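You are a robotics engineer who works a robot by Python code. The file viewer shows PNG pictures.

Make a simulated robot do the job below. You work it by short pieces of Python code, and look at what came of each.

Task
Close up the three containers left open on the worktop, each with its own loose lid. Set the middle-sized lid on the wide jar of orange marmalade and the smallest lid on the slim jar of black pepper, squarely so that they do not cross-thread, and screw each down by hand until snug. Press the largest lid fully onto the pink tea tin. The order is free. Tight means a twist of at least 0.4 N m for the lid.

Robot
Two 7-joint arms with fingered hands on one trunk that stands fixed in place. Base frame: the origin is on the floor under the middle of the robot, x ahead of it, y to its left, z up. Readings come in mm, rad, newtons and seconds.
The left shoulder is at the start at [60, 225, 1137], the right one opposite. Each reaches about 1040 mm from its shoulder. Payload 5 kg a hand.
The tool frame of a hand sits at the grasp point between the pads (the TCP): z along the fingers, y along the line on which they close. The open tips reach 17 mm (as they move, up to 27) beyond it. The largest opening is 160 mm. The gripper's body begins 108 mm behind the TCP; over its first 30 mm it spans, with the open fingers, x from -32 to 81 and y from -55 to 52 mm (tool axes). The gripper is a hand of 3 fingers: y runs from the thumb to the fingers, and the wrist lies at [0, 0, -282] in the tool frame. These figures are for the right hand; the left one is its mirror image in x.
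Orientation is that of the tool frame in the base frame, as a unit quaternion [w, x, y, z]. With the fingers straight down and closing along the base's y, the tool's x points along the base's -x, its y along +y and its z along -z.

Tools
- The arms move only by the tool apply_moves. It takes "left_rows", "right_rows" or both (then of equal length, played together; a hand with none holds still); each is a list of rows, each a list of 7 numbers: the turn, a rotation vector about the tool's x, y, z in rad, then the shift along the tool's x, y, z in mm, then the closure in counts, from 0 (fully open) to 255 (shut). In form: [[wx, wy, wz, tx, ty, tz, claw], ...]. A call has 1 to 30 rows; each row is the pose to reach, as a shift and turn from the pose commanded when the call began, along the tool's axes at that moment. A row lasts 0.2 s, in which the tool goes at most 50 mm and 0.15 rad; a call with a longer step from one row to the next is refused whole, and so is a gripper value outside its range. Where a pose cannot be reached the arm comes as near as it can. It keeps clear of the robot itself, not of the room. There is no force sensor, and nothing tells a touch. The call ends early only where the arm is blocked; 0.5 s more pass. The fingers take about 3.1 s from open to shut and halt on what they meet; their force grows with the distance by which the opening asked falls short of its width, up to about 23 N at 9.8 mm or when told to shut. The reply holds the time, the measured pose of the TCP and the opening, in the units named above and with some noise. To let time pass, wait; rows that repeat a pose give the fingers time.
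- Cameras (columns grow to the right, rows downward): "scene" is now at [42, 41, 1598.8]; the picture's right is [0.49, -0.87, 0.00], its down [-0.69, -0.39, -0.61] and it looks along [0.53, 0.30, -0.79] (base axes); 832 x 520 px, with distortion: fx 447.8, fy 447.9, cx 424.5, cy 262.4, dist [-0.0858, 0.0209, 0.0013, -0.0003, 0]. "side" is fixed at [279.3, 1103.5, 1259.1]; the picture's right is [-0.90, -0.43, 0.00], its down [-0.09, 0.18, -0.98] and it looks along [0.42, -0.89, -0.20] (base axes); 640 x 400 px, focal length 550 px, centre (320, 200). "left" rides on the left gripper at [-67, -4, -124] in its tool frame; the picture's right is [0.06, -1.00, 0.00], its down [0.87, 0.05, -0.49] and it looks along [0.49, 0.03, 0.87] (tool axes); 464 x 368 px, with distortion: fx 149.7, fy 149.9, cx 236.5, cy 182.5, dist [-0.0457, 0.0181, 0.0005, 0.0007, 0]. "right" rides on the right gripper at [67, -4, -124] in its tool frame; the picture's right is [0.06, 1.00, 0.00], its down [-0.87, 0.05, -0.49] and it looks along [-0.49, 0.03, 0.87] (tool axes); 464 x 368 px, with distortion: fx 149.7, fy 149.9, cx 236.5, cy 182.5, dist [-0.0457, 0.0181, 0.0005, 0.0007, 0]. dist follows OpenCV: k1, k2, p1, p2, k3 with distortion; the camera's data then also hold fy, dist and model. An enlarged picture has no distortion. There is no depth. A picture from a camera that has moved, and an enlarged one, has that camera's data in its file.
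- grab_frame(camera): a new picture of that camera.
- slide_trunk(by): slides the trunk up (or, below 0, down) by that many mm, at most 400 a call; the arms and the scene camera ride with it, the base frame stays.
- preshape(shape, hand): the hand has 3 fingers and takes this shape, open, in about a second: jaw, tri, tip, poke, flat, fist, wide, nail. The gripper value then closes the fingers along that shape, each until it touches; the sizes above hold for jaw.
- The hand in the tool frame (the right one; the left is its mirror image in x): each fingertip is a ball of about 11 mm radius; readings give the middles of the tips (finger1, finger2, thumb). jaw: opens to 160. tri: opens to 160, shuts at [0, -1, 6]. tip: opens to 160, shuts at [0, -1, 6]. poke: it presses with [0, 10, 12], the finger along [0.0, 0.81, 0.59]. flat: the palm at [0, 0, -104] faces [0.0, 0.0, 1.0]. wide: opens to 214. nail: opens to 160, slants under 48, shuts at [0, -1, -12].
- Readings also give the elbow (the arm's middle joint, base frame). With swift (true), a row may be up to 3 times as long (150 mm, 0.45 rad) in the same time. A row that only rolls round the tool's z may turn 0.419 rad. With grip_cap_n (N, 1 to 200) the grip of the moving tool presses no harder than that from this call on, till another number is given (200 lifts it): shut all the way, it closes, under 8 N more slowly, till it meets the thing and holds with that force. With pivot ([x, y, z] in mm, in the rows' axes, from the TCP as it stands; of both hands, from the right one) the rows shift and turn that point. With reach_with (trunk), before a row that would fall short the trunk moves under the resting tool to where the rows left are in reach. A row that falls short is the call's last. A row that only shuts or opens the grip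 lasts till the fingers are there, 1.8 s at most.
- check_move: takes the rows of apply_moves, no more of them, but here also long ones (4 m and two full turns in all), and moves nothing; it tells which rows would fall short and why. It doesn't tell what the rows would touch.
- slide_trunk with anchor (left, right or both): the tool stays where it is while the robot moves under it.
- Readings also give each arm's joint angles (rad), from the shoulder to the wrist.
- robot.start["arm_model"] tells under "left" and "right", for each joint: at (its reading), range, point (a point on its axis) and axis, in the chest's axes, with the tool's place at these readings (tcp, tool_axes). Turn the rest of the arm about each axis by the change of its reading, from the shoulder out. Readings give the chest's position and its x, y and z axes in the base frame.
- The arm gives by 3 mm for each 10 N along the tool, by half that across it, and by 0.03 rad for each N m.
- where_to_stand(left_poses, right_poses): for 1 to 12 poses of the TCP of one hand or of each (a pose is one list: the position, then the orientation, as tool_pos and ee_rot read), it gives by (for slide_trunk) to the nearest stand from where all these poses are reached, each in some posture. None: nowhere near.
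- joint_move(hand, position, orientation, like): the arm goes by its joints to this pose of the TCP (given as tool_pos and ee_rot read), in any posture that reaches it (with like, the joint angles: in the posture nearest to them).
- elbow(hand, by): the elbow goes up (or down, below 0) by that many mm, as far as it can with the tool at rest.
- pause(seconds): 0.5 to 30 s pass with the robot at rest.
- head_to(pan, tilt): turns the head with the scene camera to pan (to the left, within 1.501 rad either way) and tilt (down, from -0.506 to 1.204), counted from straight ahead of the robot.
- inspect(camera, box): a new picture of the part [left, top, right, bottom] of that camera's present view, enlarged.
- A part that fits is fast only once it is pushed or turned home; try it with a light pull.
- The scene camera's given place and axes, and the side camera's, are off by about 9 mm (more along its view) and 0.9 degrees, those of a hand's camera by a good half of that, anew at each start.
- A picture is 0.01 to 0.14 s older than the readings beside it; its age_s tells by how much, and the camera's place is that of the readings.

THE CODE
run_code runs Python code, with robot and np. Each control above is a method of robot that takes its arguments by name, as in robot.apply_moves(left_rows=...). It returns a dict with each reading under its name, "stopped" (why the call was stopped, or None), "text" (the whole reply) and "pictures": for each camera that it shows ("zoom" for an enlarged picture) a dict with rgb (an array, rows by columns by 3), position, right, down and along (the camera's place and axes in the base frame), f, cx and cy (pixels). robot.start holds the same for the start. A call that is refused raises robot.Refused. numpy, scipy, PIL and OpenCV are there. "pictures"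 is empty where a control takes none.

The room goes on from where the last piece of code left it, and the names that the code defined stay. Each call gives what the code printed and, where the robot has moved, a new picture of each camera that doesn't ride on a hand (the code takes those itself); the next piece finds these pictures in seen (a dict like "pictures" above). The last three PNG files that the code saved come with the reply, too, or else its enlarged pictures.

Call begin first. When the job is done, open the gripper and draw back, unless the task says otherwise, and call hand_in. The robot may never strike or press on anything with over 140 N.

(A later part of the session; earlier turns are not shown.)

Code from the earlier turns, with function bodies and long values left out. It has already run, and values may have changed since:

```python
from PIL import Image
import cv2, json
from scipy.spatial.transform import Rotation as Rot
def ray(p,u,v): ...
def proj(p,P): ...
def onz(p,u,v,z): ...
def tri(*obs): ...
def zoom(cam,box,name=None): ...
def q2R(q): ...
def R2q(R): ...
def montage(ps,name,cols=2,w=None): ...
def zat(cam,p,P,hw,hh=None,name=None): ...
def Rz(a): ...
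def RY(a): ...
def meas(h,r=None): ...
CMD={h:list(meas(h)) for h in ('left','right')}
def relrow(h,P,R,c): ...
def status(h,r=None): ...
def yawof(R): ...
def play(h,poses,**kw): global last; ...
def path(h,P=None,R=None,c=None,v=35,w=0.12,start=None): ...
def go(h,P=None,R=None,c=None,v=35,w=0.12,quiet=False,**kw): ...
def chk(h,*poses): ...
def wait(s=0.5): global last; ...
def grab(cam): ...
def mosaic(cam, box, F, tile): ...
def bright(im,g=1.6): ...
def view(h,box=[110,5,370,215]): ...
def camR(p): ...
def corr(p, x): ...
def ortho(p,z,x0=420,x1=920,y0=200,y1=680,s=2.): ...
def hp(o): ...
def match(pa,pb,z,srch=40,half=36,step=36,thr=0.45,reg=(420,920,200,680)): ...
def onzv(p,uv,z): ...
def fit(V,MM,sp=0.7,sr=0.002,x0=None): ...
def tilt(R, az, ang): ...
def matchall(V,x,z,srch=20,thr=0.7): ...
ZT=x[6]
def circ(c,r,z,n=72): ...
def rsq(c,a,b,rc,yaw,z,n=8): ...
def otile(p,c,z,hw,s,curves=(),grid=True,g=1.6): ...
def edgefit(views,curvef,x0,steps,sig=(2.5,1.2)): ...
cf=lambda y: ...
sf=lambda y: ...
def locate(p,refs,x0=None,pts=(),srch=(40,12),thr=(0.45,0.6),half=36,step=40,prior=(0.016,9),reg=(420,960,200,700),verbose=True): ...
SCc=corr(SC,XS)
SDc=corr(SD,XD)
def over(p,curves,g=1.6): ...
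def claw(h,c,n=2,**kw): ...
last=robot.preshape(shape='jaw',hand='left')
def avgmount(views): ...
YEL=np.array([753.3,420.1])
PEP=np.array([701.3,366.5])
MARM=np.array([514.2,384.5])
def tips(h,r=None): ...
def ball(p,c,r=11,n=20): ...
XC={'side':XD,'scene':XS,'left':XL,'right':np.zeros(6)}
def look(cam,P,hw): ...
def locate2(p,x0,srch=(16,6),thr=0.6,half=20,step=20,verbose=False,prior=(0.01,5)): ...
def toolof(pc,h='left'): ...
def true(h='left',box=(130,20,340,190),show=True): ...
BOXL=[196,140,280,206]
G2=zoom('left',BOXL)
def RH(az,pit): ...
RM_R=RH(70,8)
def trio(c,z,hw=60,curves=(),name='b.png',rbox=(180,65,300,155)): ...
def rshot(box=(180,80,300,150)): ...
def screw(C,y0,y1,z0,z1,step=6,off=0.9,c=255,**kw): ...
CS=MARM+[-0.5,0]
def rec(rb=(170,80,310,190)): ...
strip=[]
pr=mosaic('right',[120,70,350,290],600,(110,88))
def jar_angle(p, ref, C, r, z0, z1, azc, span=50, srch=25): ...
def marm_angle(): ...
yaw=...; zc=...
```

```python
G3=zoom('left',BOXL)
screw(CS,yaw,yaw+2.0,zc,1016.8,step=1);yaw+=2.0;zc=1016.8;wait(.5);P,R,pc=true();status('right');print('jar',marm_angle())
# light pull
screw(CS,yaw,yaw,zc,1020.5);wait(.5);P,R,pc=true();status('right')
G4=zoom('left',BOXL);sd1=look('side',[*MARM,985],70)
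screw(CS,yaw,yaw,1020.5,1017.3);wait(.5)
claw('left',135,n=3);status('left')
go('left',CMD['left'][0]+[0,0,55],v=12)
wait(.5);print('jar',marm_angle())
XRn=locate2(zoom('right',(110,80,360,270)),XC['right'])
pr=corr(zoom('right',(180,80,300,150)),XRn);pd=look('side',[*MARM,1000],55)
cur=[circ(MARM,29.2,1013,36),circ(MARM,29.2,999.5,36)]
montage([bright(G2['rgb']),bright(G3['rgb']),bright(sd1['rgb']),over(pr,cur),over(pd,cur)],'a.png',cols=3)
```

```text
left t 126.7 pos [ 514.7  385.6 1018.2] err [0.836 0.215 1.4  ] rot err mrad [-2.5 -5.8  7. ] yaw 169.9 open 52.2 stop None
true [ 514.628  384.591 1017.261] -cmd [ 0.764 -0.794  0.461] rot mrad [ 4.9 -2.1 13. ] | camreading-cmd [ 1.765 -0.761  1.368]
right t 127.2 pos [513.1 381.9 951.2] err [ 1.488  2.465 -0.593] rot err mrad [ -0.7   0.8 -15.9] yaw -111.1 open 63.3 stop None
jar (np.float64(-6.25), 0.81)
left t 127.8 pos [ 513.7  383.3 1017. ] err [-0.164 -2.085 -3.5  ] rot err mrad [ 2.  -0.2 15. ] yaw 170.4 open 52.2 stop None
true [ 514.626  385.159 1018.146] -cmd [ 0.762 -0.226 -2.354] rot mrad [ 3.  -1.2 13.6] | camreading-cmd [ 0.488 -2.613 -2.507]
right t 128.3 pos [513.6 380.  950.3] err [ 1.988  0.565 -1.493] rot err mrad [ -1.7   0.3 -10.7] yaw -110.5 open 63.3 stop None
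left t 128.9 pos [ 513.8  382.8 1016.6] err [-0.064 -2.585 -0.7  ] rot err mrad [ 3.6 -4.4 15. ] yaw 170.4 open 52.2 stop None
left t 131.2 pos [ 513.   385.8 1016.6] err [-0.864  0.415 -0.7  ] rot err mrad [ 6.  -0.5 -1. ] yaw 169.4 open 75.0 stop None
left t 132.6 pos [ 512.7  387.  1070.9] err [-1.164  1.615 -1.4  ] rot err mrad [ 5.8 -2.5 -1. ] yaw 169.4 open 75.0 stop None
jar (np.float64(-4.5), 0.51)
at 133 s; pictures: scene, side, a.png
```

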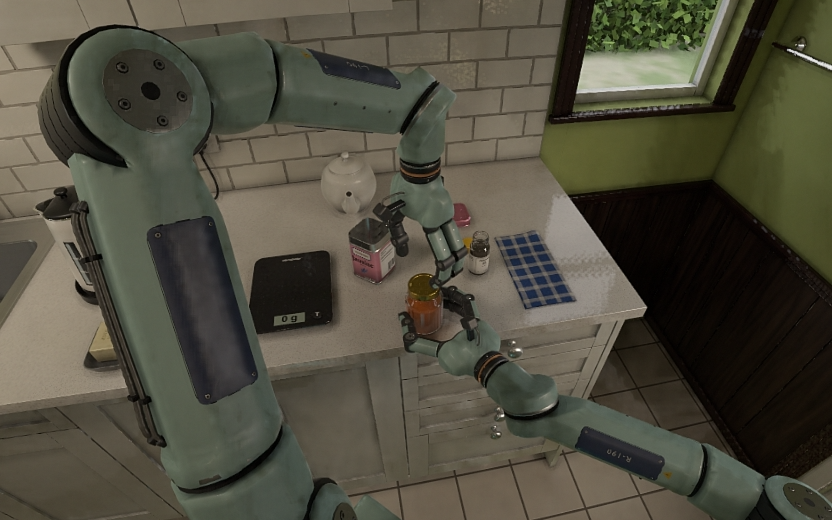

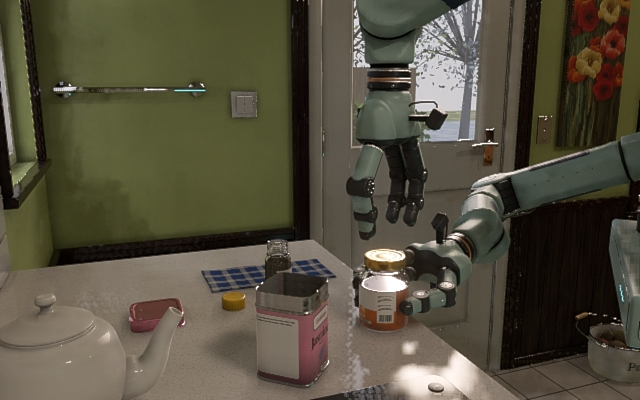

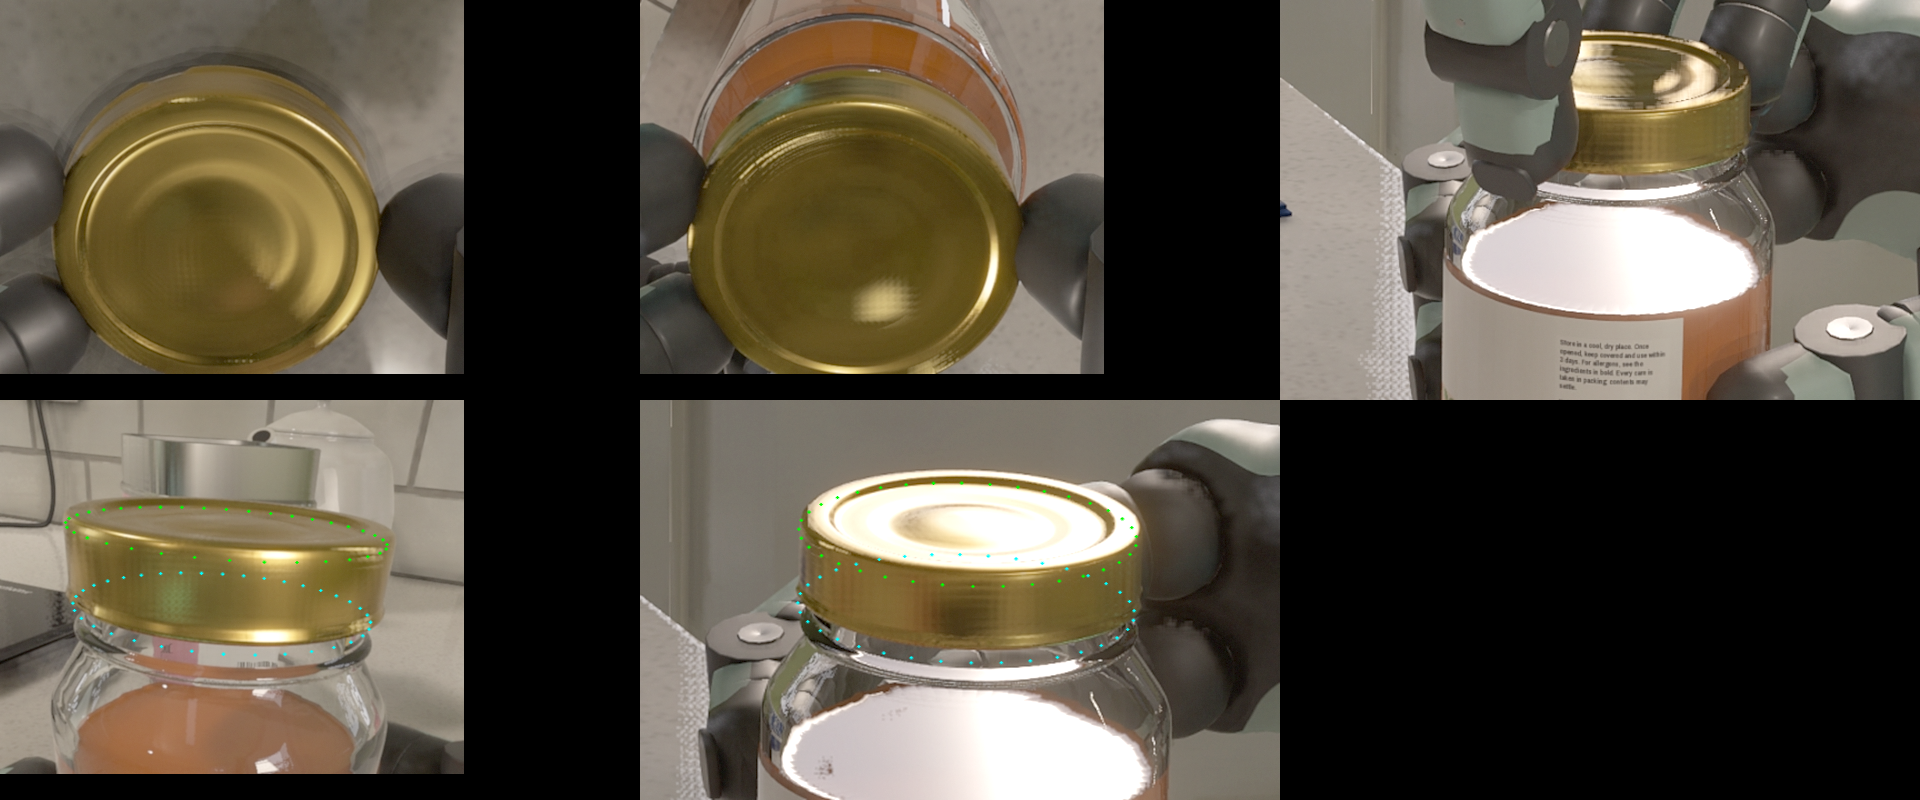

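```python
def side_unwrap(q,c,r,a0,a1,z0,z1,s=8):
    A,Z=np.meshgrid(np.radians(np.arange(a0,a1,np.degrees(1/s/r))),np.arange(z1,z0,-1/s))
    uv=proj(q,np.c_[c[0]+r*np.cos(A.ravel()),c[1]+r*np.sin(A.ravel()),Z.ravel()]).astype(np.float32)
    im=bright(cv2.remap(q['rgb'],uv[:,0].reshape(A.shape),uv[:,1].reshape(A.shape),cv2.INTER_CUBIC)).copy()
    for zz_ in range(int(np.ceil(z0)),int(z1)+1):
        y=int(round((z1-zz_)*s));L=14 if zz_%5==0 else 6
        for x_ in (0,im.shape[1]//2,im.shape[1]-L): cv2.line(im,(x_,y),(x_+L,y),(255,0,0),1)
        if zz_%5==0: cv2.putText(im,str(zz_),(16,y+4),0,0.4,(0,255,0),1)
    return im
MC=MARM+[0.4,0]
prm=corr(mosaic('right',[185,85,295,150],850,(80,64)),XRn)
ims=[side_unwrap(prm,MC,29.2,190,310,988,1022),side_unwrap(pd,MC,29.2,48,168,988,1022),side_unwrap(SDc,MARM,28,48,168,988,1022),side_unwrap(SDc,PEP,17,20,220,982,1016)]
montage(ims,'a.png',cols=2);Image.fromarray(bright(prm['rgb'])).save('b.png')
```

```text
at 133 s; pictures: a.png, b.png
```

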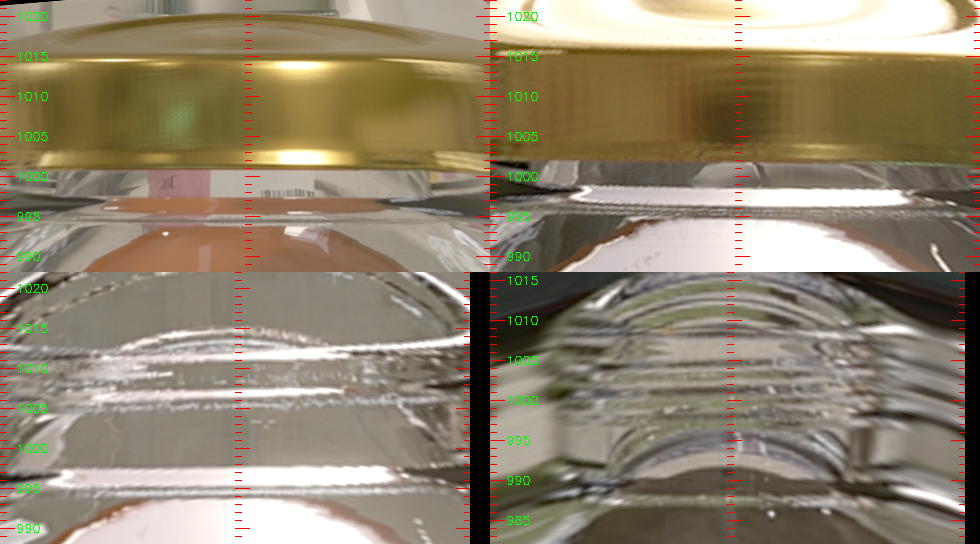

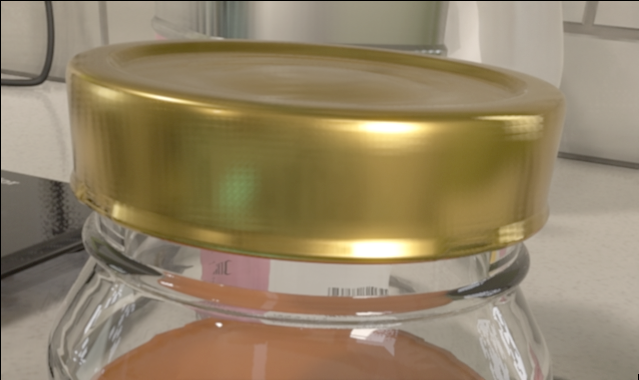

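```python
claw('right',255,n=1,grip_cap_n=5);wait(.5)
claw('right',135,n=2);claw('right',80,n=3);status('right')
go('right',CMD['right'][0]-RM_R[:,2]*100,v=12)
go('left',[560,390,1080],RY(-110),c=150,w=0.14)
go('left',[650,400,1075],RY(-30),c=150,w=0.14)
go('left',[*YEL,1060],RY(46),c=150,w=0.14);print(last['left_joint angles'])
go('left',[*YEL,950],v=15);wait(.5);P,R,pc=true()
pd=look('side',[*MARM,965],110)
montage([over(pc,[circ(YEL,19,926,24)]),over(pd,[circ(MARM,29.2,1001.3,36),circ(MARM,35,ZT+6,36)])],'a.png');print('jar',marm_angle())
```

```text
right t 137.3 pos [513.4 379.6 950.1] err [ 1.788  0.165 -1.693] rot err mrad [0.6 0.8 1.4] yaw -110.3 open 106.5 stop None
right t 139.5 pos [476.9 287.  965.5] err [-0.843  0.619 -0.211] rot err mrad [-0.3  2.   2.2] yaw -110.6 open 106.5 stop None
left t 142.1 pos [ 559.7  388.  1079.2] err [-0.3 -2.  -0.8] rot err mrad [-0.7  4.4 -1.9] yaw -110.1 open 66.1 stop None
left t 144.4 pos [ 650.5  399.4 1073.1] err [ 0.5 -0.6 -1.9] rot err mrad [0.5 1.9 1.6] yaw -29.9 open 66.1 stop None
left t 146.9 pos [ 751.5  418.4 1059.6] err [-1.8 -1.7 -0.4] rot err mrad [-1.8 -0.8 -1.7] yaw 45.9 open 66.1 stop None
[0.157, 0.96, -0.017, 0.552, -0.944, 1.913, 1.581]
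left t 149.0 pos [751.8 418.6 950.4] err [-1.5 -1.5  0.4] rot err mrad [-2.6  1.1 -1.7] yaw 45.9 open 66.1 stop None
true [752.349 417.432 949.819] -cmd [-0.951 -2.668 -0.181] rot mrad [-3.6  2.2 -2. ] | camreading-cmd [-0.912 -3.032 -0.964]
jar (np.float64(-4.5), 0.51)
at 150 s; pictures: scene, side, a.png
```

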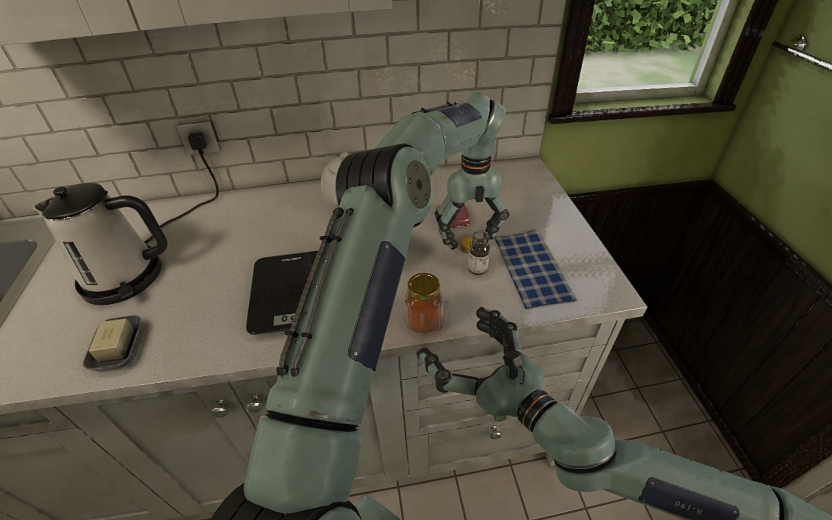

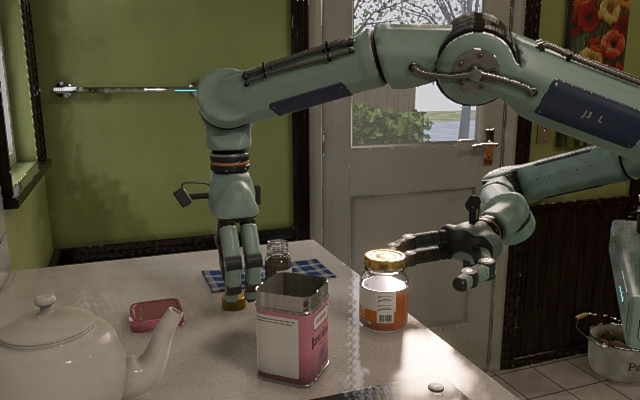

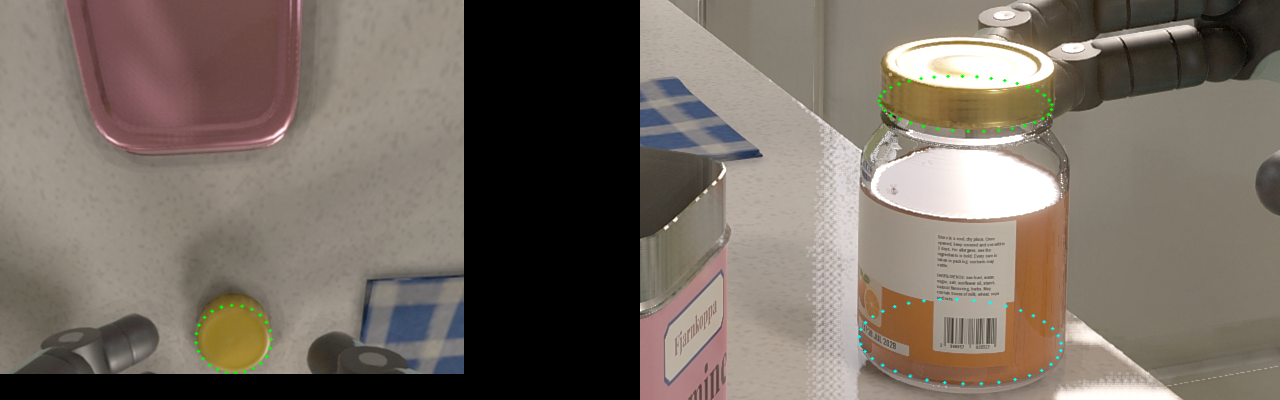

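```python
tgt=YEL-1.5*RY(46)[:2,1]
go('left',[*(tgt+[0.9,2.4]),933],c=178,v=6);wait(.7);P,R,pc=true();print('want',tgt)
cc=CMD['left'][0][:2]+(tgt-P[:2])*0.8
for zz_ in (930,929):
    go('left',[*cc,zz_]);wait(.5);P,R,pc=true()
print(last['left_fingertips'])
montage([bright(look('side',[*YEL,925],65)['rgb']),bright(zoom('left',(186,130,290,212))['rgb'])],'a.png')
```

```text
left t 150.6 pos [754.7 421.1 931.2] err [-0.579 -0.358 -1.8  ] rot err mrad [-2.6  1.1 -1.7] yaw 45.9 open 49.3 stop None
true [756.029 419.919 932.206] -cmd [ 0.75  -1.539 -0.794] rot mrad [-3.8  2.6 -2.3] | camreading-cmd [ 0.475 -1.056 -0.949]
want [754.379 419.058]
left t 152.0 pos [753.2 419.3 930.3] err [-0.759 -1.469  0.3  ] rot err mrad [-2.6  1.1 -1.7] yaw 45.9 open 48.9 stop None
true [754.301 418.881 929.552] -cmd [ 0.342 -1.888 -0.448] rot mrad [-4.3  2.4 -2.1] | camreading-cmd [-0.45  -0.429 -0.259]
left t 153.0 pos [753.  419.4 927.4] err [-0.959 -1.369 -1.6  ] rot err mrad [-1.8 -0.8 -1.7] yaw 45.9 open 48.9 stop None
true [753.662 418.437 928.599] -cmd [-0.297 -2.332 -0.401] rot mrad [-2.4  2.3 -2.4] | camreading-cmd [-0.898 -2.662 -0.47 ]
[[-14.3, 35.3, 5.6], [14.7, 33.6, 6.0], [-0.1, -35.2, 4.7]]
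at 153 s; pictures: scene, side, a.png
```

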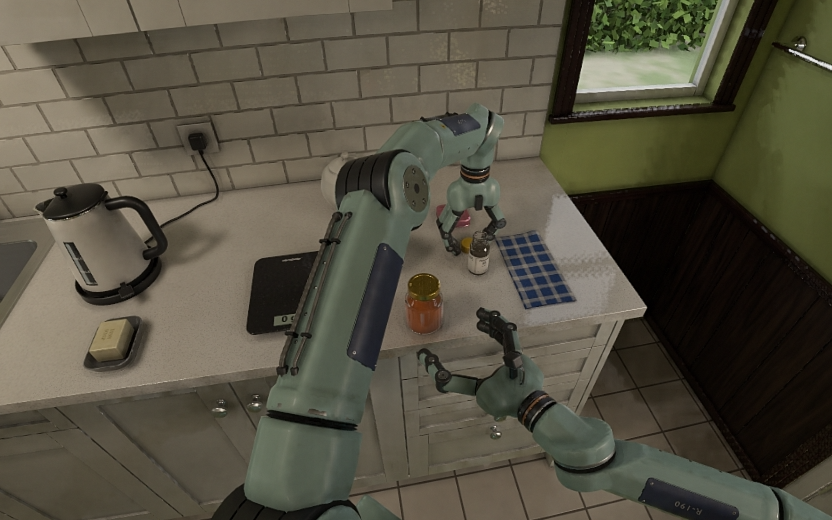

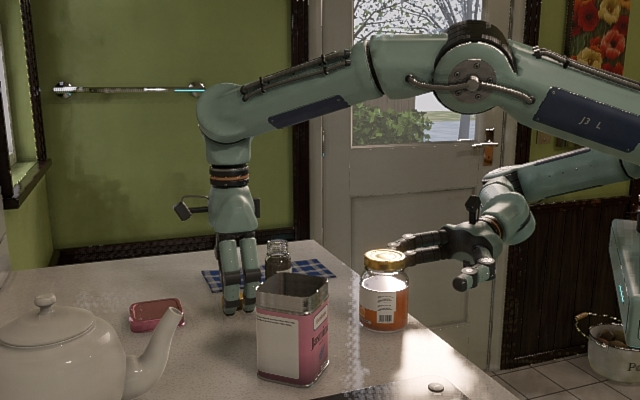

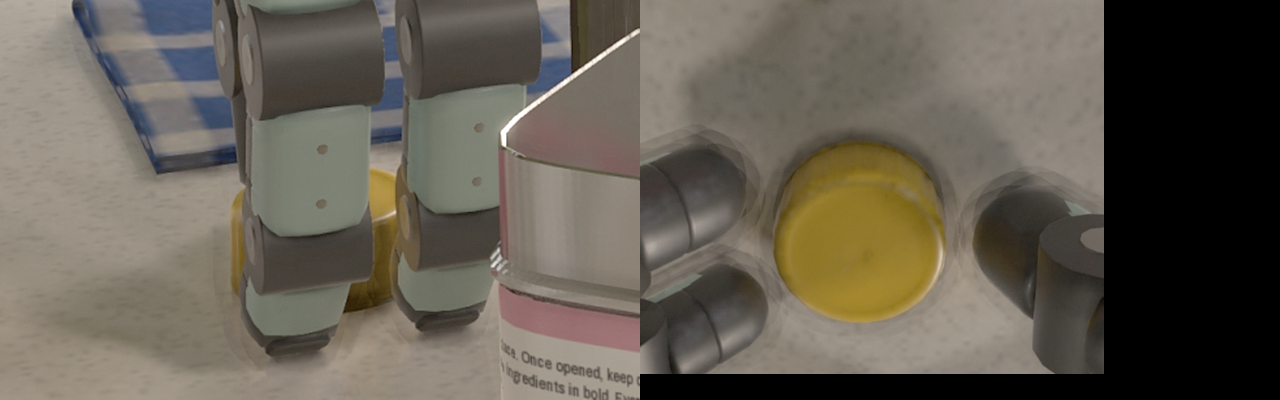

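```python
go('left',CMD['left'][0]+[0.5,0.5,0])
claw('left',255,n=3,grip_cap_n=8);wait(.5);status('left');print(last['left_fingertips'])
Py,Ry,pc=true();Y0=zoom('left',BOXL);Y0c=corr(Y0,locate2(zoom('left',(130,20,340,190)),XC['left']))
P0=CMD['left'][0].copy()
go('left',P0+[0,0,6],v=2);go('left',P0+[0,0,25],v=5);wait(1);Y1=zoom('left',BOXL);print(last['left_fingertips'],last['left_opening'])
montage([over(Y0c,[circ(YEL,19,926,36),circ(YEL,19,ZT,36)]),bright(Y1['rgb']),bright(look('side',[*YEL,945],65)['rgb'])],'a.png',cols=3)
```

```text
left t 153.9 pos [753.4 419.6 927.4] err [-1.059 -1.669 -1.6  ] rot err mrad [-0.8  1.8 -1.7] yaw 45.9 open 48.5 stop None
left t 156.2 pos [753.1 419.4 929.5] err [-1.359 -1.869  0.5  ] rot err mrad [-2.6  1.1 -1.7] yaw 45.9 open 32.0 stop None
[[-14.6, 25.8, 5.9], [14.9, 26.1, 5.8], [-0.2, -26.0, 4.1]]
true [754.494 419.018 928.453] -cmd [ 0.035 -2.252 -0.547] rot mrad [-3.2  2.3 -2. ] | camreading-cmd [-0.975 -1.823 -1.051]
left t 157.0 pos [753.7 420.3 934.8] err [-0.759 -0.969 -0.2  ] rot err mrad [-1.8 -0.8 -1.7] yaw 45.9 open 32.0 stop None
left t 158.3 pos [753.  421.6 954.4] err [-1.459  0.331  0.4  ] rot err mrad [-2.6  1.1 -1.7] yaw 45.9 open 31.5 stop None
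[[-14.6, 25.8, 5.9], [14.6, 25.2, 6.6], [-0.2, -26.0, 4.1]] 31.5
at 159 s; pictures: scene, side, a.png
```

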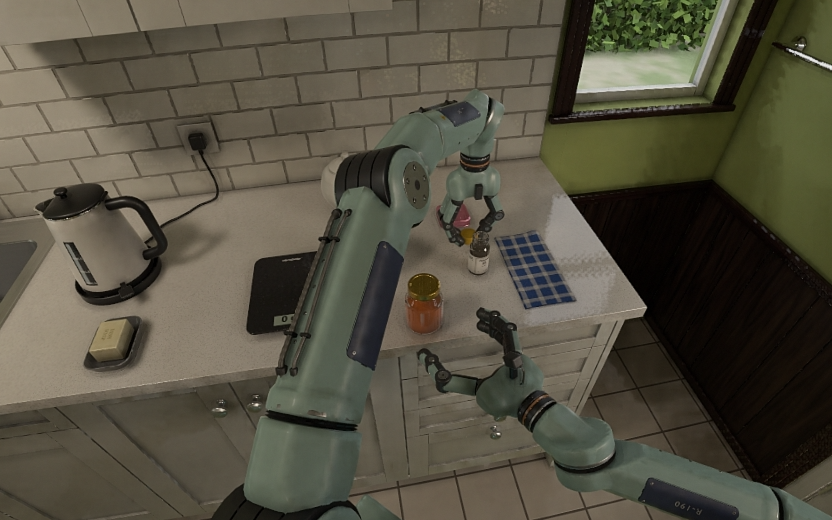

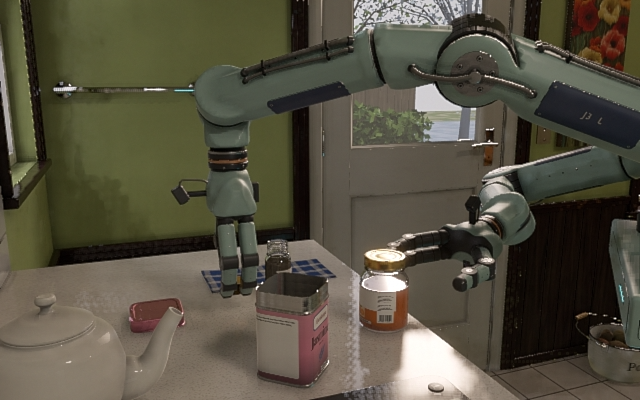

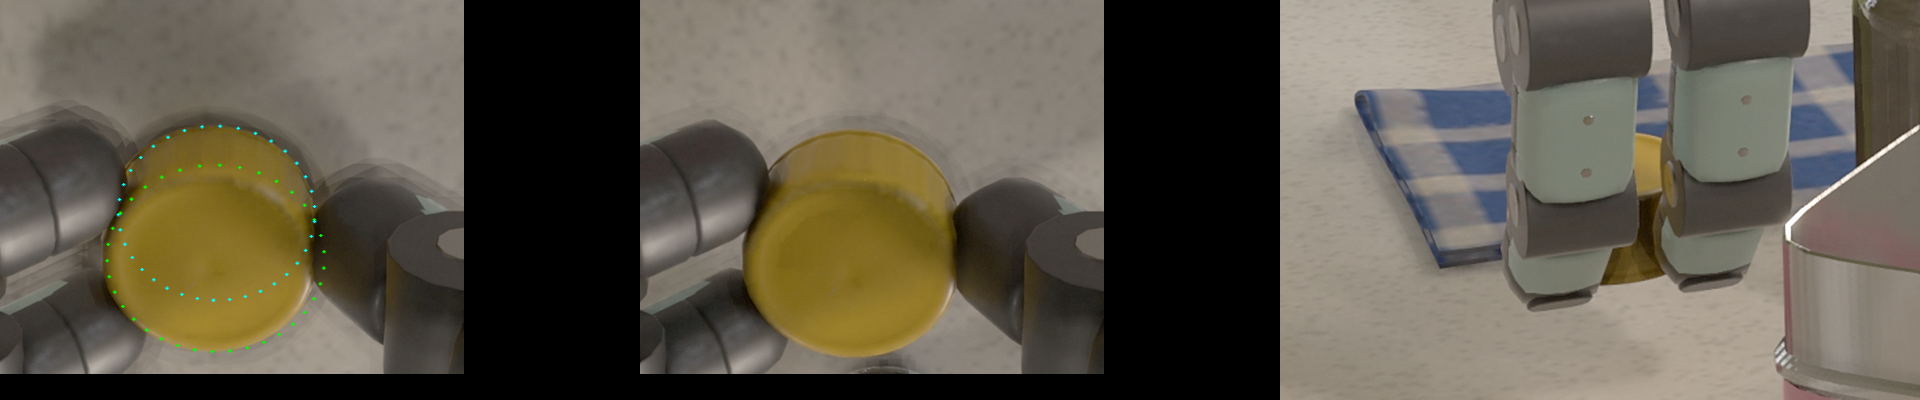

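```python
go('left',[745,425,1050],v=12)
RP=RH(60,8)
go('right',CMD['right'][0]-RM_R[:,2]*35,v=12,c=120)
go('right',np.r_[PEP,950]-RP[:,2]*120,RP,v=20)
go('right',np.r_[PEP,947]-RP[:,2]*50,RP,v=12);wait(.5)
P,R,pc=true('right',box=(110,80,360,270));print(last['right_elbow'],last['right_joint angles'])
print('jar in tool',R.T@(np.r_[PEP,P[2]]-P))
go('right',np.r_[PEP,947]-RP[:,2]*5.5,RP,v=10,c=165);wait(1)
P,R,pc=true('right',box=(110,80,360,270))
print('jar in tool',R.T@(np.r_[PEP,P[2]]-P),last['right_fingertips'])
ims=[over(pc,[circ(PEP,16.2,1008,24),circ(PEP,21,ZT+4,24)]+[ball(pc,c) for c in tips('right')])]
for cam in ('side','scene'):
    p=look(cam,[*PEP,960],110);ims.append(over(p,[ball(p,c) for c in tips('right')]))
montage(ims,'b.png')
```

```text
left t 161.6 pos [ 744.3  425.4 1048.6] err [-0.7  0.4 -1.4] rot err mrad [-1.8 -0.8 -1.7] yaw 45.9 open 31.5 stop None
right t 162.7 pos [465.7 254.  968.3] err [-0.188  0.189 -2.282] rot err mrad [ 1.6  1.3 -3.8] yaw -110.9 open 91.4 stop None
right t 165.1 pos [641.7 264.2 968.6] err [-0.184  0.612  1.899] rot err mrad [ 5.8 -0.5  1.1] yaw -121.0 open 85.1 stop None
right t 166.8 pos [678.2 323.2 953.2] err [ 1.657 -0.42  -0.759] rot err mrad [ 3.8 -0.2 -0.8] yaw -120.8 open 85.1 stop None
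true [678.57  322.01  953.503] -cmd [ 2.027 -1.61  -0.455] rot mrad [ 5.4 -2.3  0.8] | camreading-cmd [ 2.313 -0.167 -0.493]
[443.5, -260.1, 1014.0] [0.286, 1.792, 1.176, 1.585, 0.084, -0.428, -0.143]
jar in tool [ 6.653 -2.518 49.451]
right t 168.8 pos [696.5 361.9 947.3] err [-2.077  0.117 -0.465] rot err mrad [ 3.8 -0.2 -0.8] yaw -120.8 open 56.3 stop None
true [698.369 361.193 947.396] -cmd [-0.207 -0.59  -0.37 ] rot mrad [ 5.2 -2.2  0.5] | camreading-cmd [ 1.139  0.325 -0.401]
jar in tool [ 0.81  -0.112  6.007] [[15.2, 38.9, 6.0], [-15.0, 38.5, 5.1], [-0.4, -39.9, 5.1]]
at 170 s; pictures: scene, side, b.png
```

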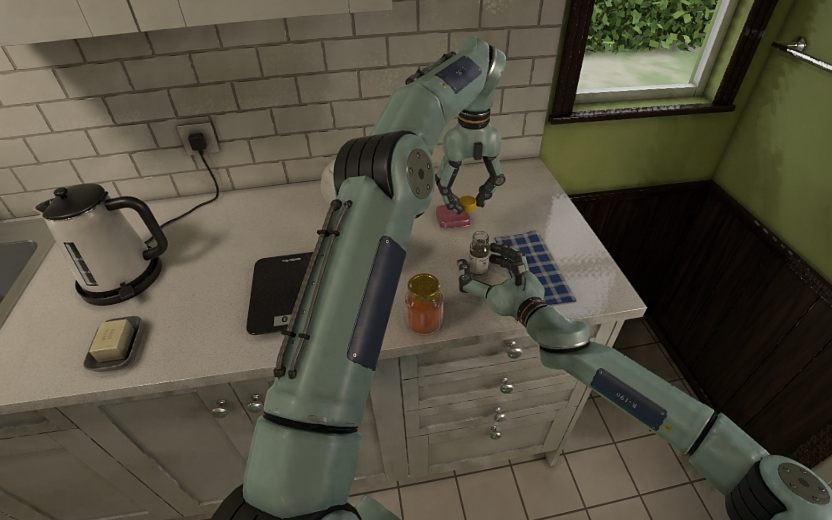

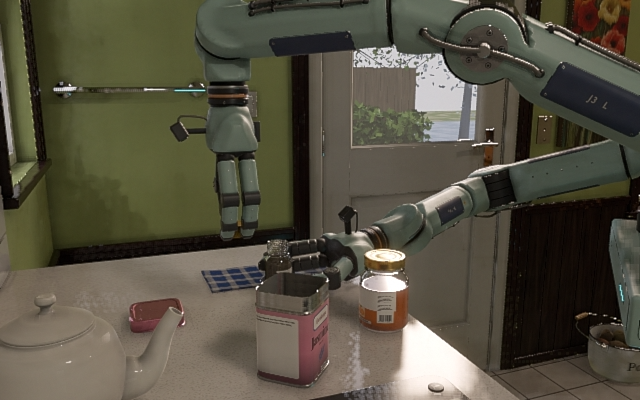

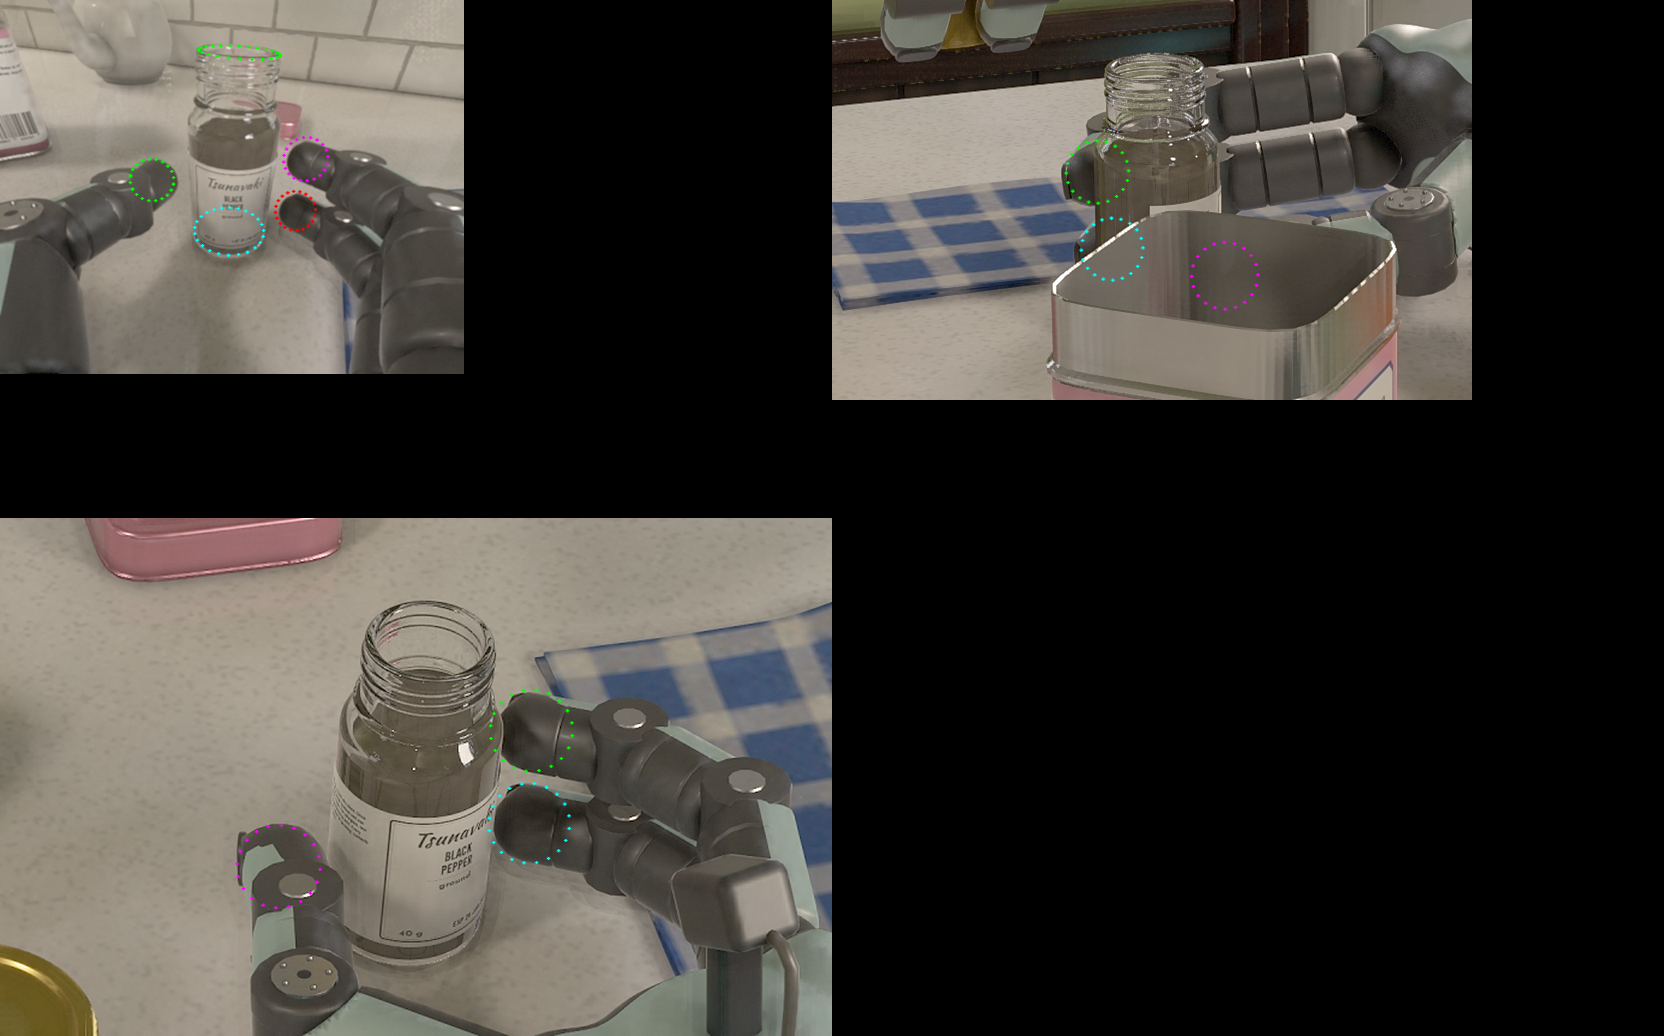

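```python
go('right',CMD['right'][0]+RP@[0,0,1.4])
claw('right',255,n=4,grip_cap_n=4);wait(1);status('right');print(last['right_fingertips'])
claw('right',255,n=4,grip_cap_n=200);wait(1);status('right');print(last['right_fingertips'])
Pr0,Rr0,pc=true('right',box=(110,80,360,270));print('jar in tool',Rr0.T@(np.r_[PEP,Pr0[2]]-Pr0))
XRn=locate2(zoom('right',(110,80,360,270)),XC['right'])
pr=corr(zoom('right',(195,90,280,155)),XRn);pd=look('side',[*PEP,990],55);psn=look('scene',[*PEP,975],65)
PEPREF=corr(zoom('right',(185,140,285,220)),XRn)
cur=[circ(PEP,16.2,1008,24),circ(PEP,21,ZT+4,24)]
montage([over(p,cur) for p in (pr,pd,psn,pc)],'b.png')
```

```text
right t 170.4 pos [696.8 364.9 946.1] err [-2.47   1.916 -1.471] rot err mrad [ 3.8 -0.2 -0.8] yaw -120.8 open 56.4 stop None
right t 173.1 pos [696.8 364.6 946.1] err [-2.47   1.616 -1.471] rot err mrad [ 3.8 -0.2 -0.8] yaw -120.8 open 40.1 stop None
[[15.2, 32.0, 7.3], [-14.9, 30.2, 5.9], [0.3, -31.2, 4.0]]
right t 175.0 pos [696.8 364.7 946.3] err [-2.47   1.716 -1.271] rot err mrad [ 3.8 -0.2 -0.8] yaw -120.8 open 38.9 stop None
[[15.1, 28.5, 5.5], [-15.2, 30.2, 6.2], [-0.6, -28.7, 4.5]]
true [698.64  362.728 947.326] -cmd [-0.63  -0.256 -0.244] rot mrad [ 5.  -1.6  0.8] | camreading-cmd [0.116 1.641 0.061]
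jar in tool [0.617 0.421 4.555]
at 175 s; pictures: scene, side, b.png
```

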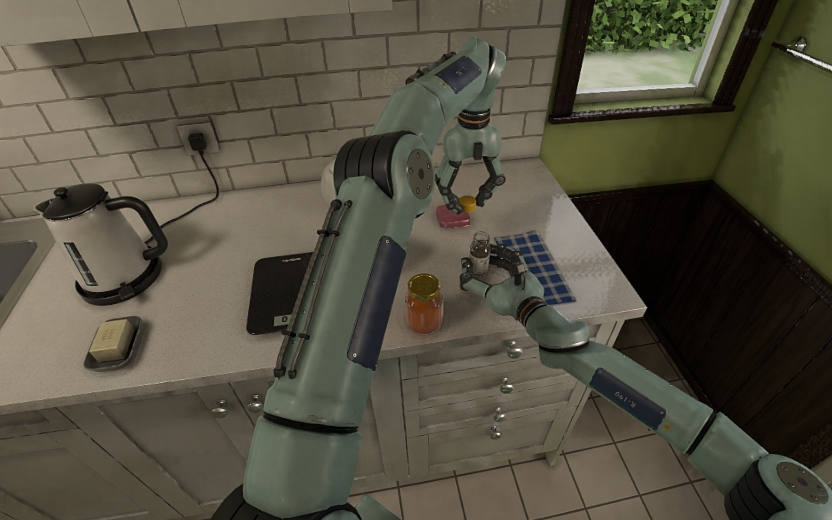

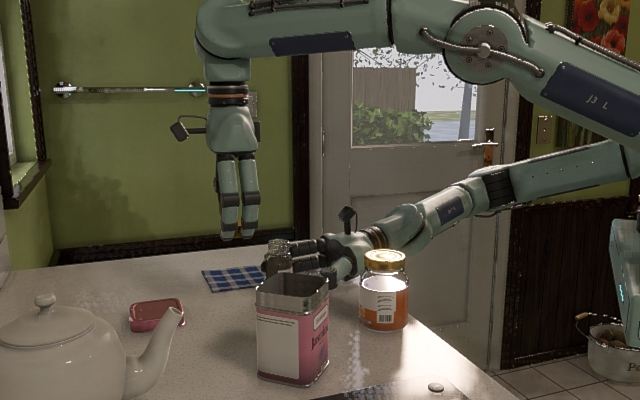

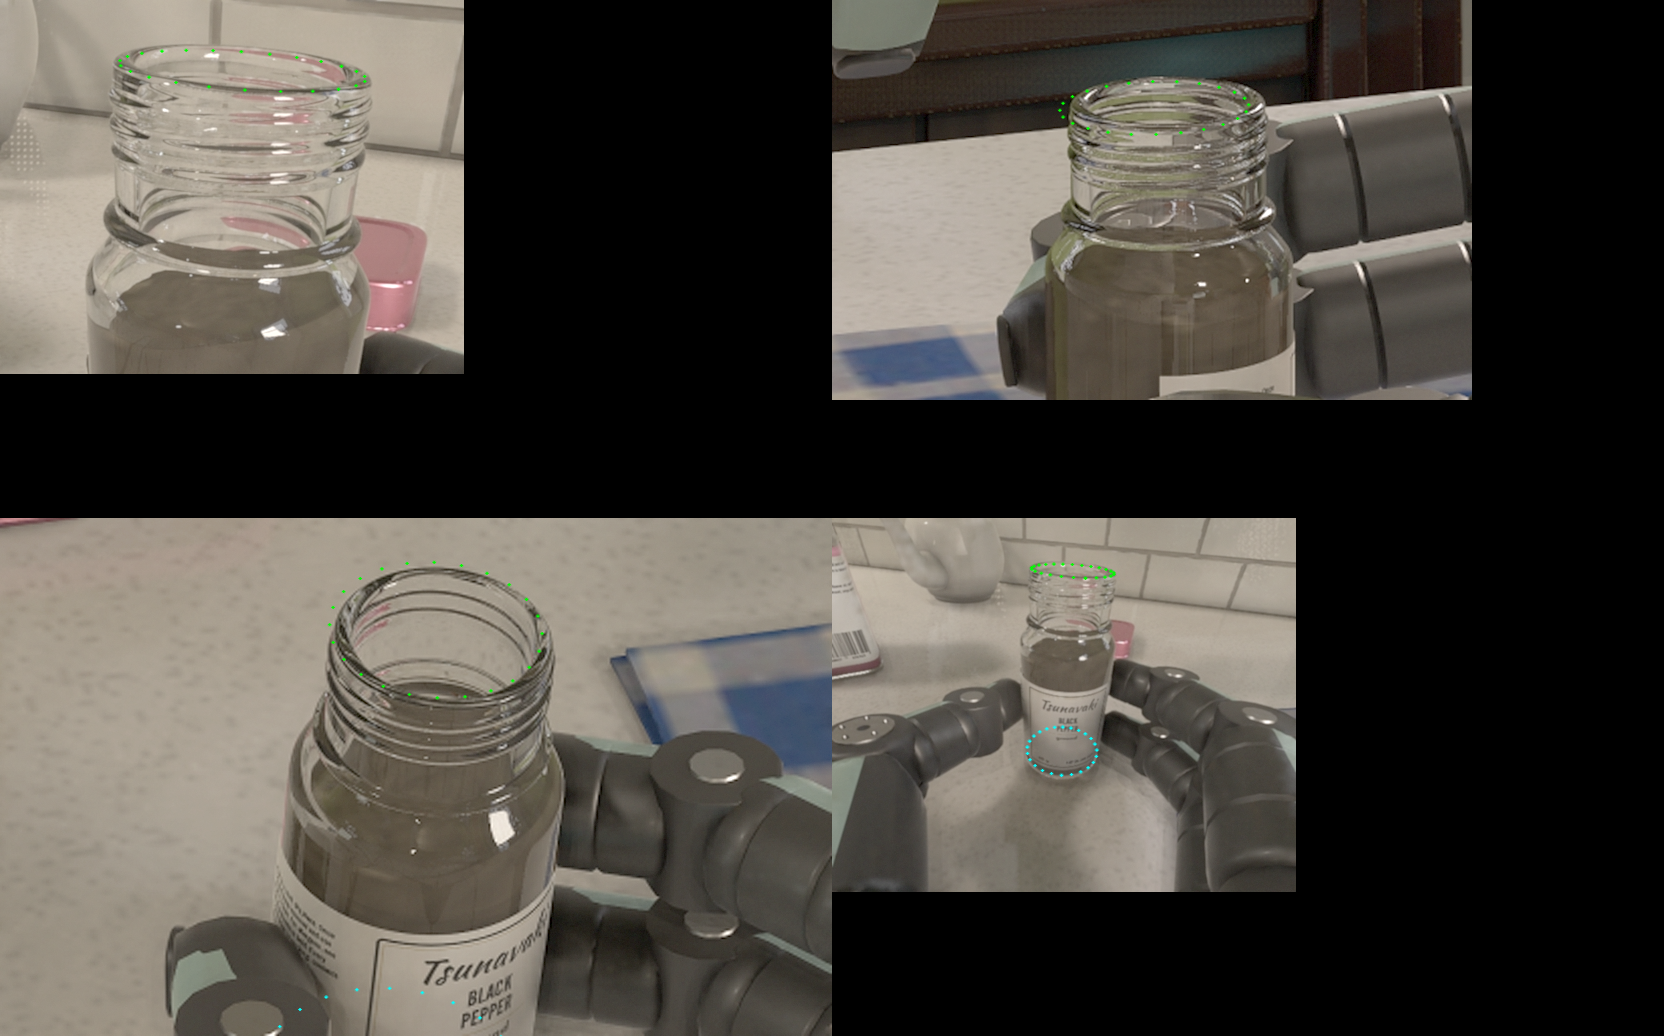

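```python
def shift_of(pnew,pref,P,hw):
    # image shift of a patch round world point P between two calibrated pictures of the same camera -> ray in the new one
    u,v=proj(pref,P)[0];s=pnew['f']/pref['f']
    M=np.array([[s,0,pnew['cx']-s*pref['cx']],[0,s,pnew['cy']-s*pref['cy']]])
    H,W=pnew['rgb'].shape[:2];a=cv2.warpAffine(pref['rgb'],M,(W,H));u,v=M@[u,v,1]
    k=pnew['f']/((np.array(P)-pnew['position'])@pnew['along']);w,h=int(hw[0]*k),int(hw[1]*k);u0,v0=int(u),int(v);m=int(6*k)
    f=lambda im:(lambda g:cv2.GaussianBlur(g,(0,0),1.5)-cv2.GaussianBlur(g,(0,0),8))(cv2.cvtColor(im,cv2.COLOR_RGB2GRAY).astype(np.float32))
    A=f(a)[v0-h:v0+h,u0-w:u0+w];B=cv2.copyMakeBorder(f(pnew['rgb']),m,m,m,m,cv2.BORDER_CONSTANT)[v0-h:v0+h+2*m,u0-w:u0+w+2*m]
    c=cv2.matchTemplate(B,A,cv2.TM_CCOEFF_NORMED);j,i=np.unravel_index(np.argmax(c),c.shape)
    return (pnew,u+i-m,v+j-m),np.array([i-m,j-m])/k,float(c[j,i])
def pep_pose():
    pd=look('side',[*PEP,985],60);psn=look('scene',[*PEP,965],85)
    o1=shift_of(pd,SDc,[*PEP,1001],(20,12));o2=shift_of(psn,SCc,[*PEP,1003],(18,16));o3=shift_of(psn,SCc,[*(PEP-21*np.array([.89,.45])),925],(14,9));o4=shift_of(pd,SDc,[*PEP,975],(24,8))
    print('side top',o1[1:],'side mid',o4[1:],'scene top',o2[1:],'scene base',o3[1:])
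    return pd,psn
pd,psn=pep_pose()
rim=edgefit([pr,pd,psn],lambda y:circ(y[:2],16.0,y[2]),[699.8,364.3,1008.3],[.3,.3,.3],sig=(2,1.2));print(rim)
montage([over(p,[circ(rim,16.2,rim[2],24),circ(PEP,21,ZT+4,24)]) for p in (pr,pd,psn)],'b.png')
```

```text
side top (array([ 1.876, -0.563]), 0.6789320111274719) side mid (array([ 1.321, -0.755]), 0.5189076066017151) scene top (array([1.413, 1.615]), 0.8559374809265137) scene base (array([0.84, 0.84]), 0.7761791348457336)
[ 700.336  365.292 1008.455]
at 175 s; pictures: b.png
```

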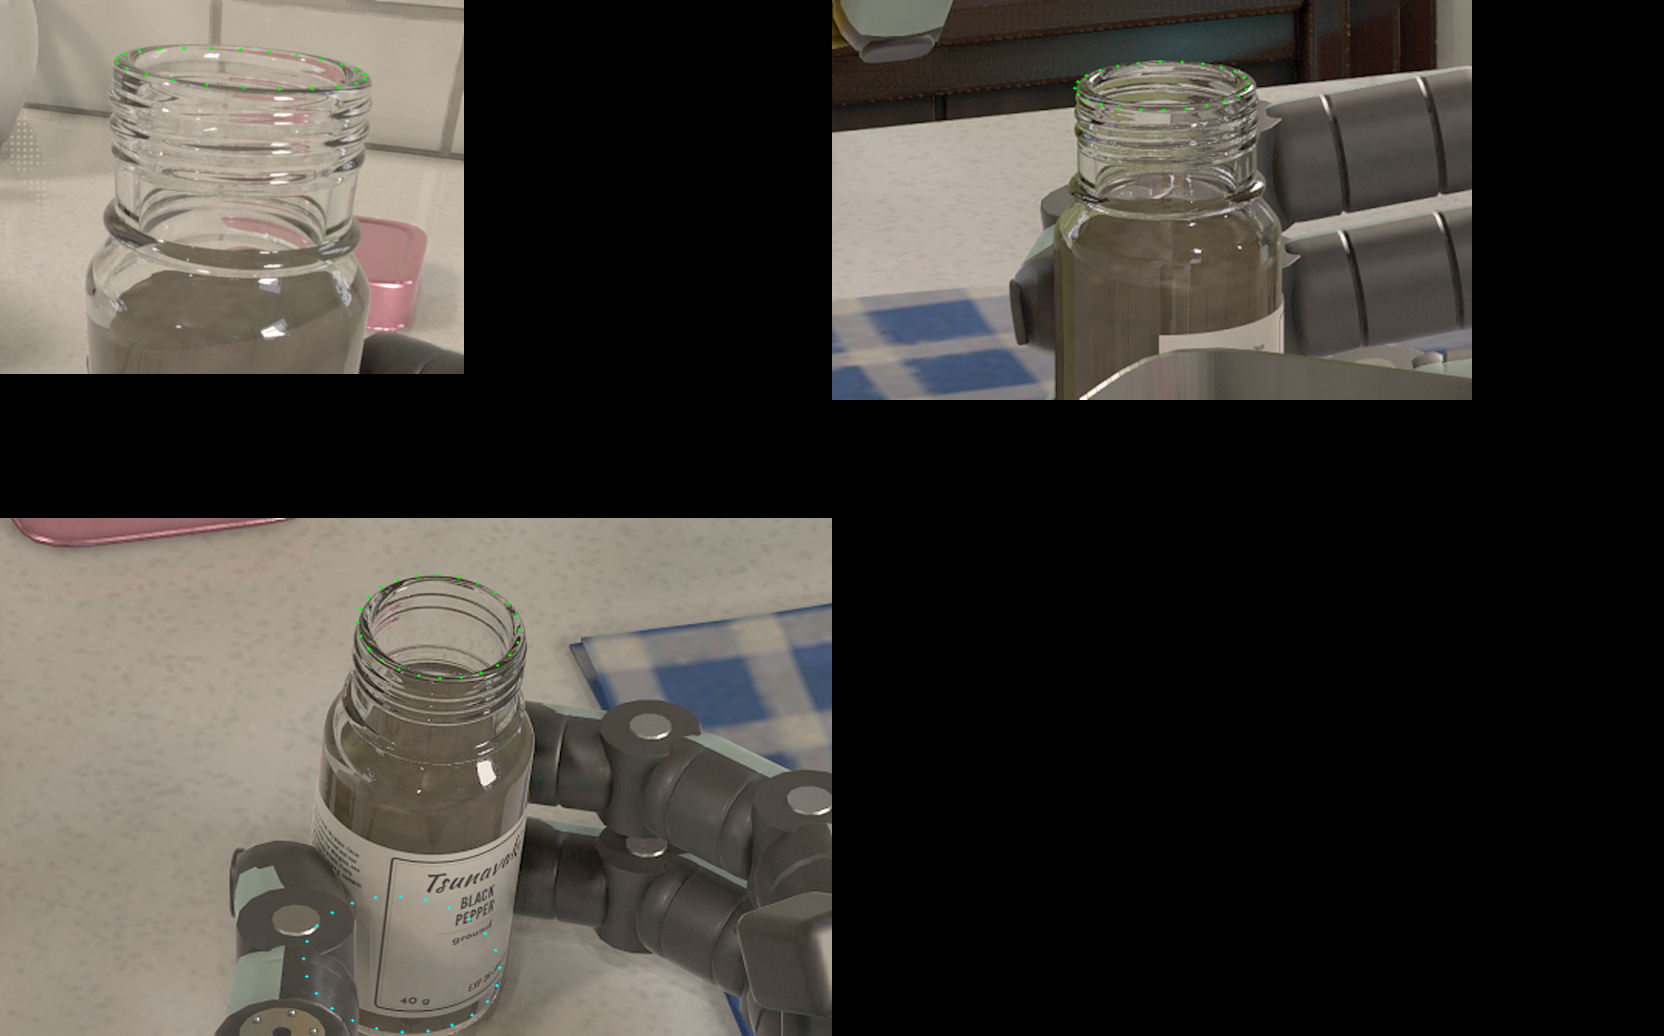

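```python
RP=RH(60,8.9);go('right',CMD['right'][0]+[0,0,-0.3],RP);wait(.5)
pd,psn=pep_pose()
go('left',[700.5,365.2,1050],RY(46),v=12)
go('left',[700.5,365.2,1048],RY(105),v=12);print(last['left_joint angles'])
go('left',[700.5,365.2,1034],v=4);wait(.7)
P,R,pc=true()
XRn=locate2(zoom('right',(110,80,360,270)),XC['right'])
pr=corr(zoom('right',(190,65,290,145)),XRn);pd=look('side',[*PEP,1012],55);psn=look('scene',[*PEP,1012],65)
rim=edgefit([pr,pd,psn],lambda y:circ(y[:2],16.0,y[2]),[700.5,365.2,1008.3],[.3,.3,.3],sig=(1.2,));print(rim)
Lc=P+R@[0.5,1.5,2.5];print(Lc)
cur=[circ(rim,16.2,rim[2],24),circ(Lc,19,Lc[2]-1,36),circ(Lc,19,Lc[2]-17.4,36)]
montage([over(p,cur) for p in (pr,pd,psn)]+[bright(zoom('left',BOXL)['rgb'])],'b.png')
```

```text
right t 175.5 pos [699.1 364.4 946.5] err [-0.17   1.416 -0.771] rot err mrad [ 1.   0.5 -1.2] yaw -120.4 open 38.9 stop None
side top (array([ 0.751, -0.563]), 0.7654199600219727) side mid (array([ 0.755, -0.566]), 0.5623533129692078) scene top (array([1.816, 1.211]), 0.9377070665359497) scene base (array([2.311, 0.841]), 0.7816681265830994)
left t 177.8 pos [ 701.   365.3 1051.6] err [0.5 0.1 1.6] rot err mrad [-1.8 -0.8 -1.7] yaw 45.9 open 30.3 stop None
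left t 180.2 pos [ 699.8  365.2 1048.4] err [-0.7  0.   0.4] rot err mrad [ 1.2  1.6 -0.8] yaw 105.0 open 30.2 stop None
[0.044, 0.712, -0.112, 1.114, -0.735, 1.534, 2.904]
left t 181.3 pos [ 700.1  364.  1033.9] err [-0.4 -1.2 -0.1] rot err mrad [-0.4  2.8 -3.6] yaw 104.8 open 30.2 stop None
true [ 700.85   364.071 1034.049] -cmd [ 0.35  -1.129  0.049] rot mrad [ 0.2  3.  -3.8] | camreading-cmd [ 0.583 -0.599  0.816]
[ 700.866  365.455 1008.454]
[ 699.52   363.205 1031.553]
at 182 s; pictures: scene, side, b.png
```

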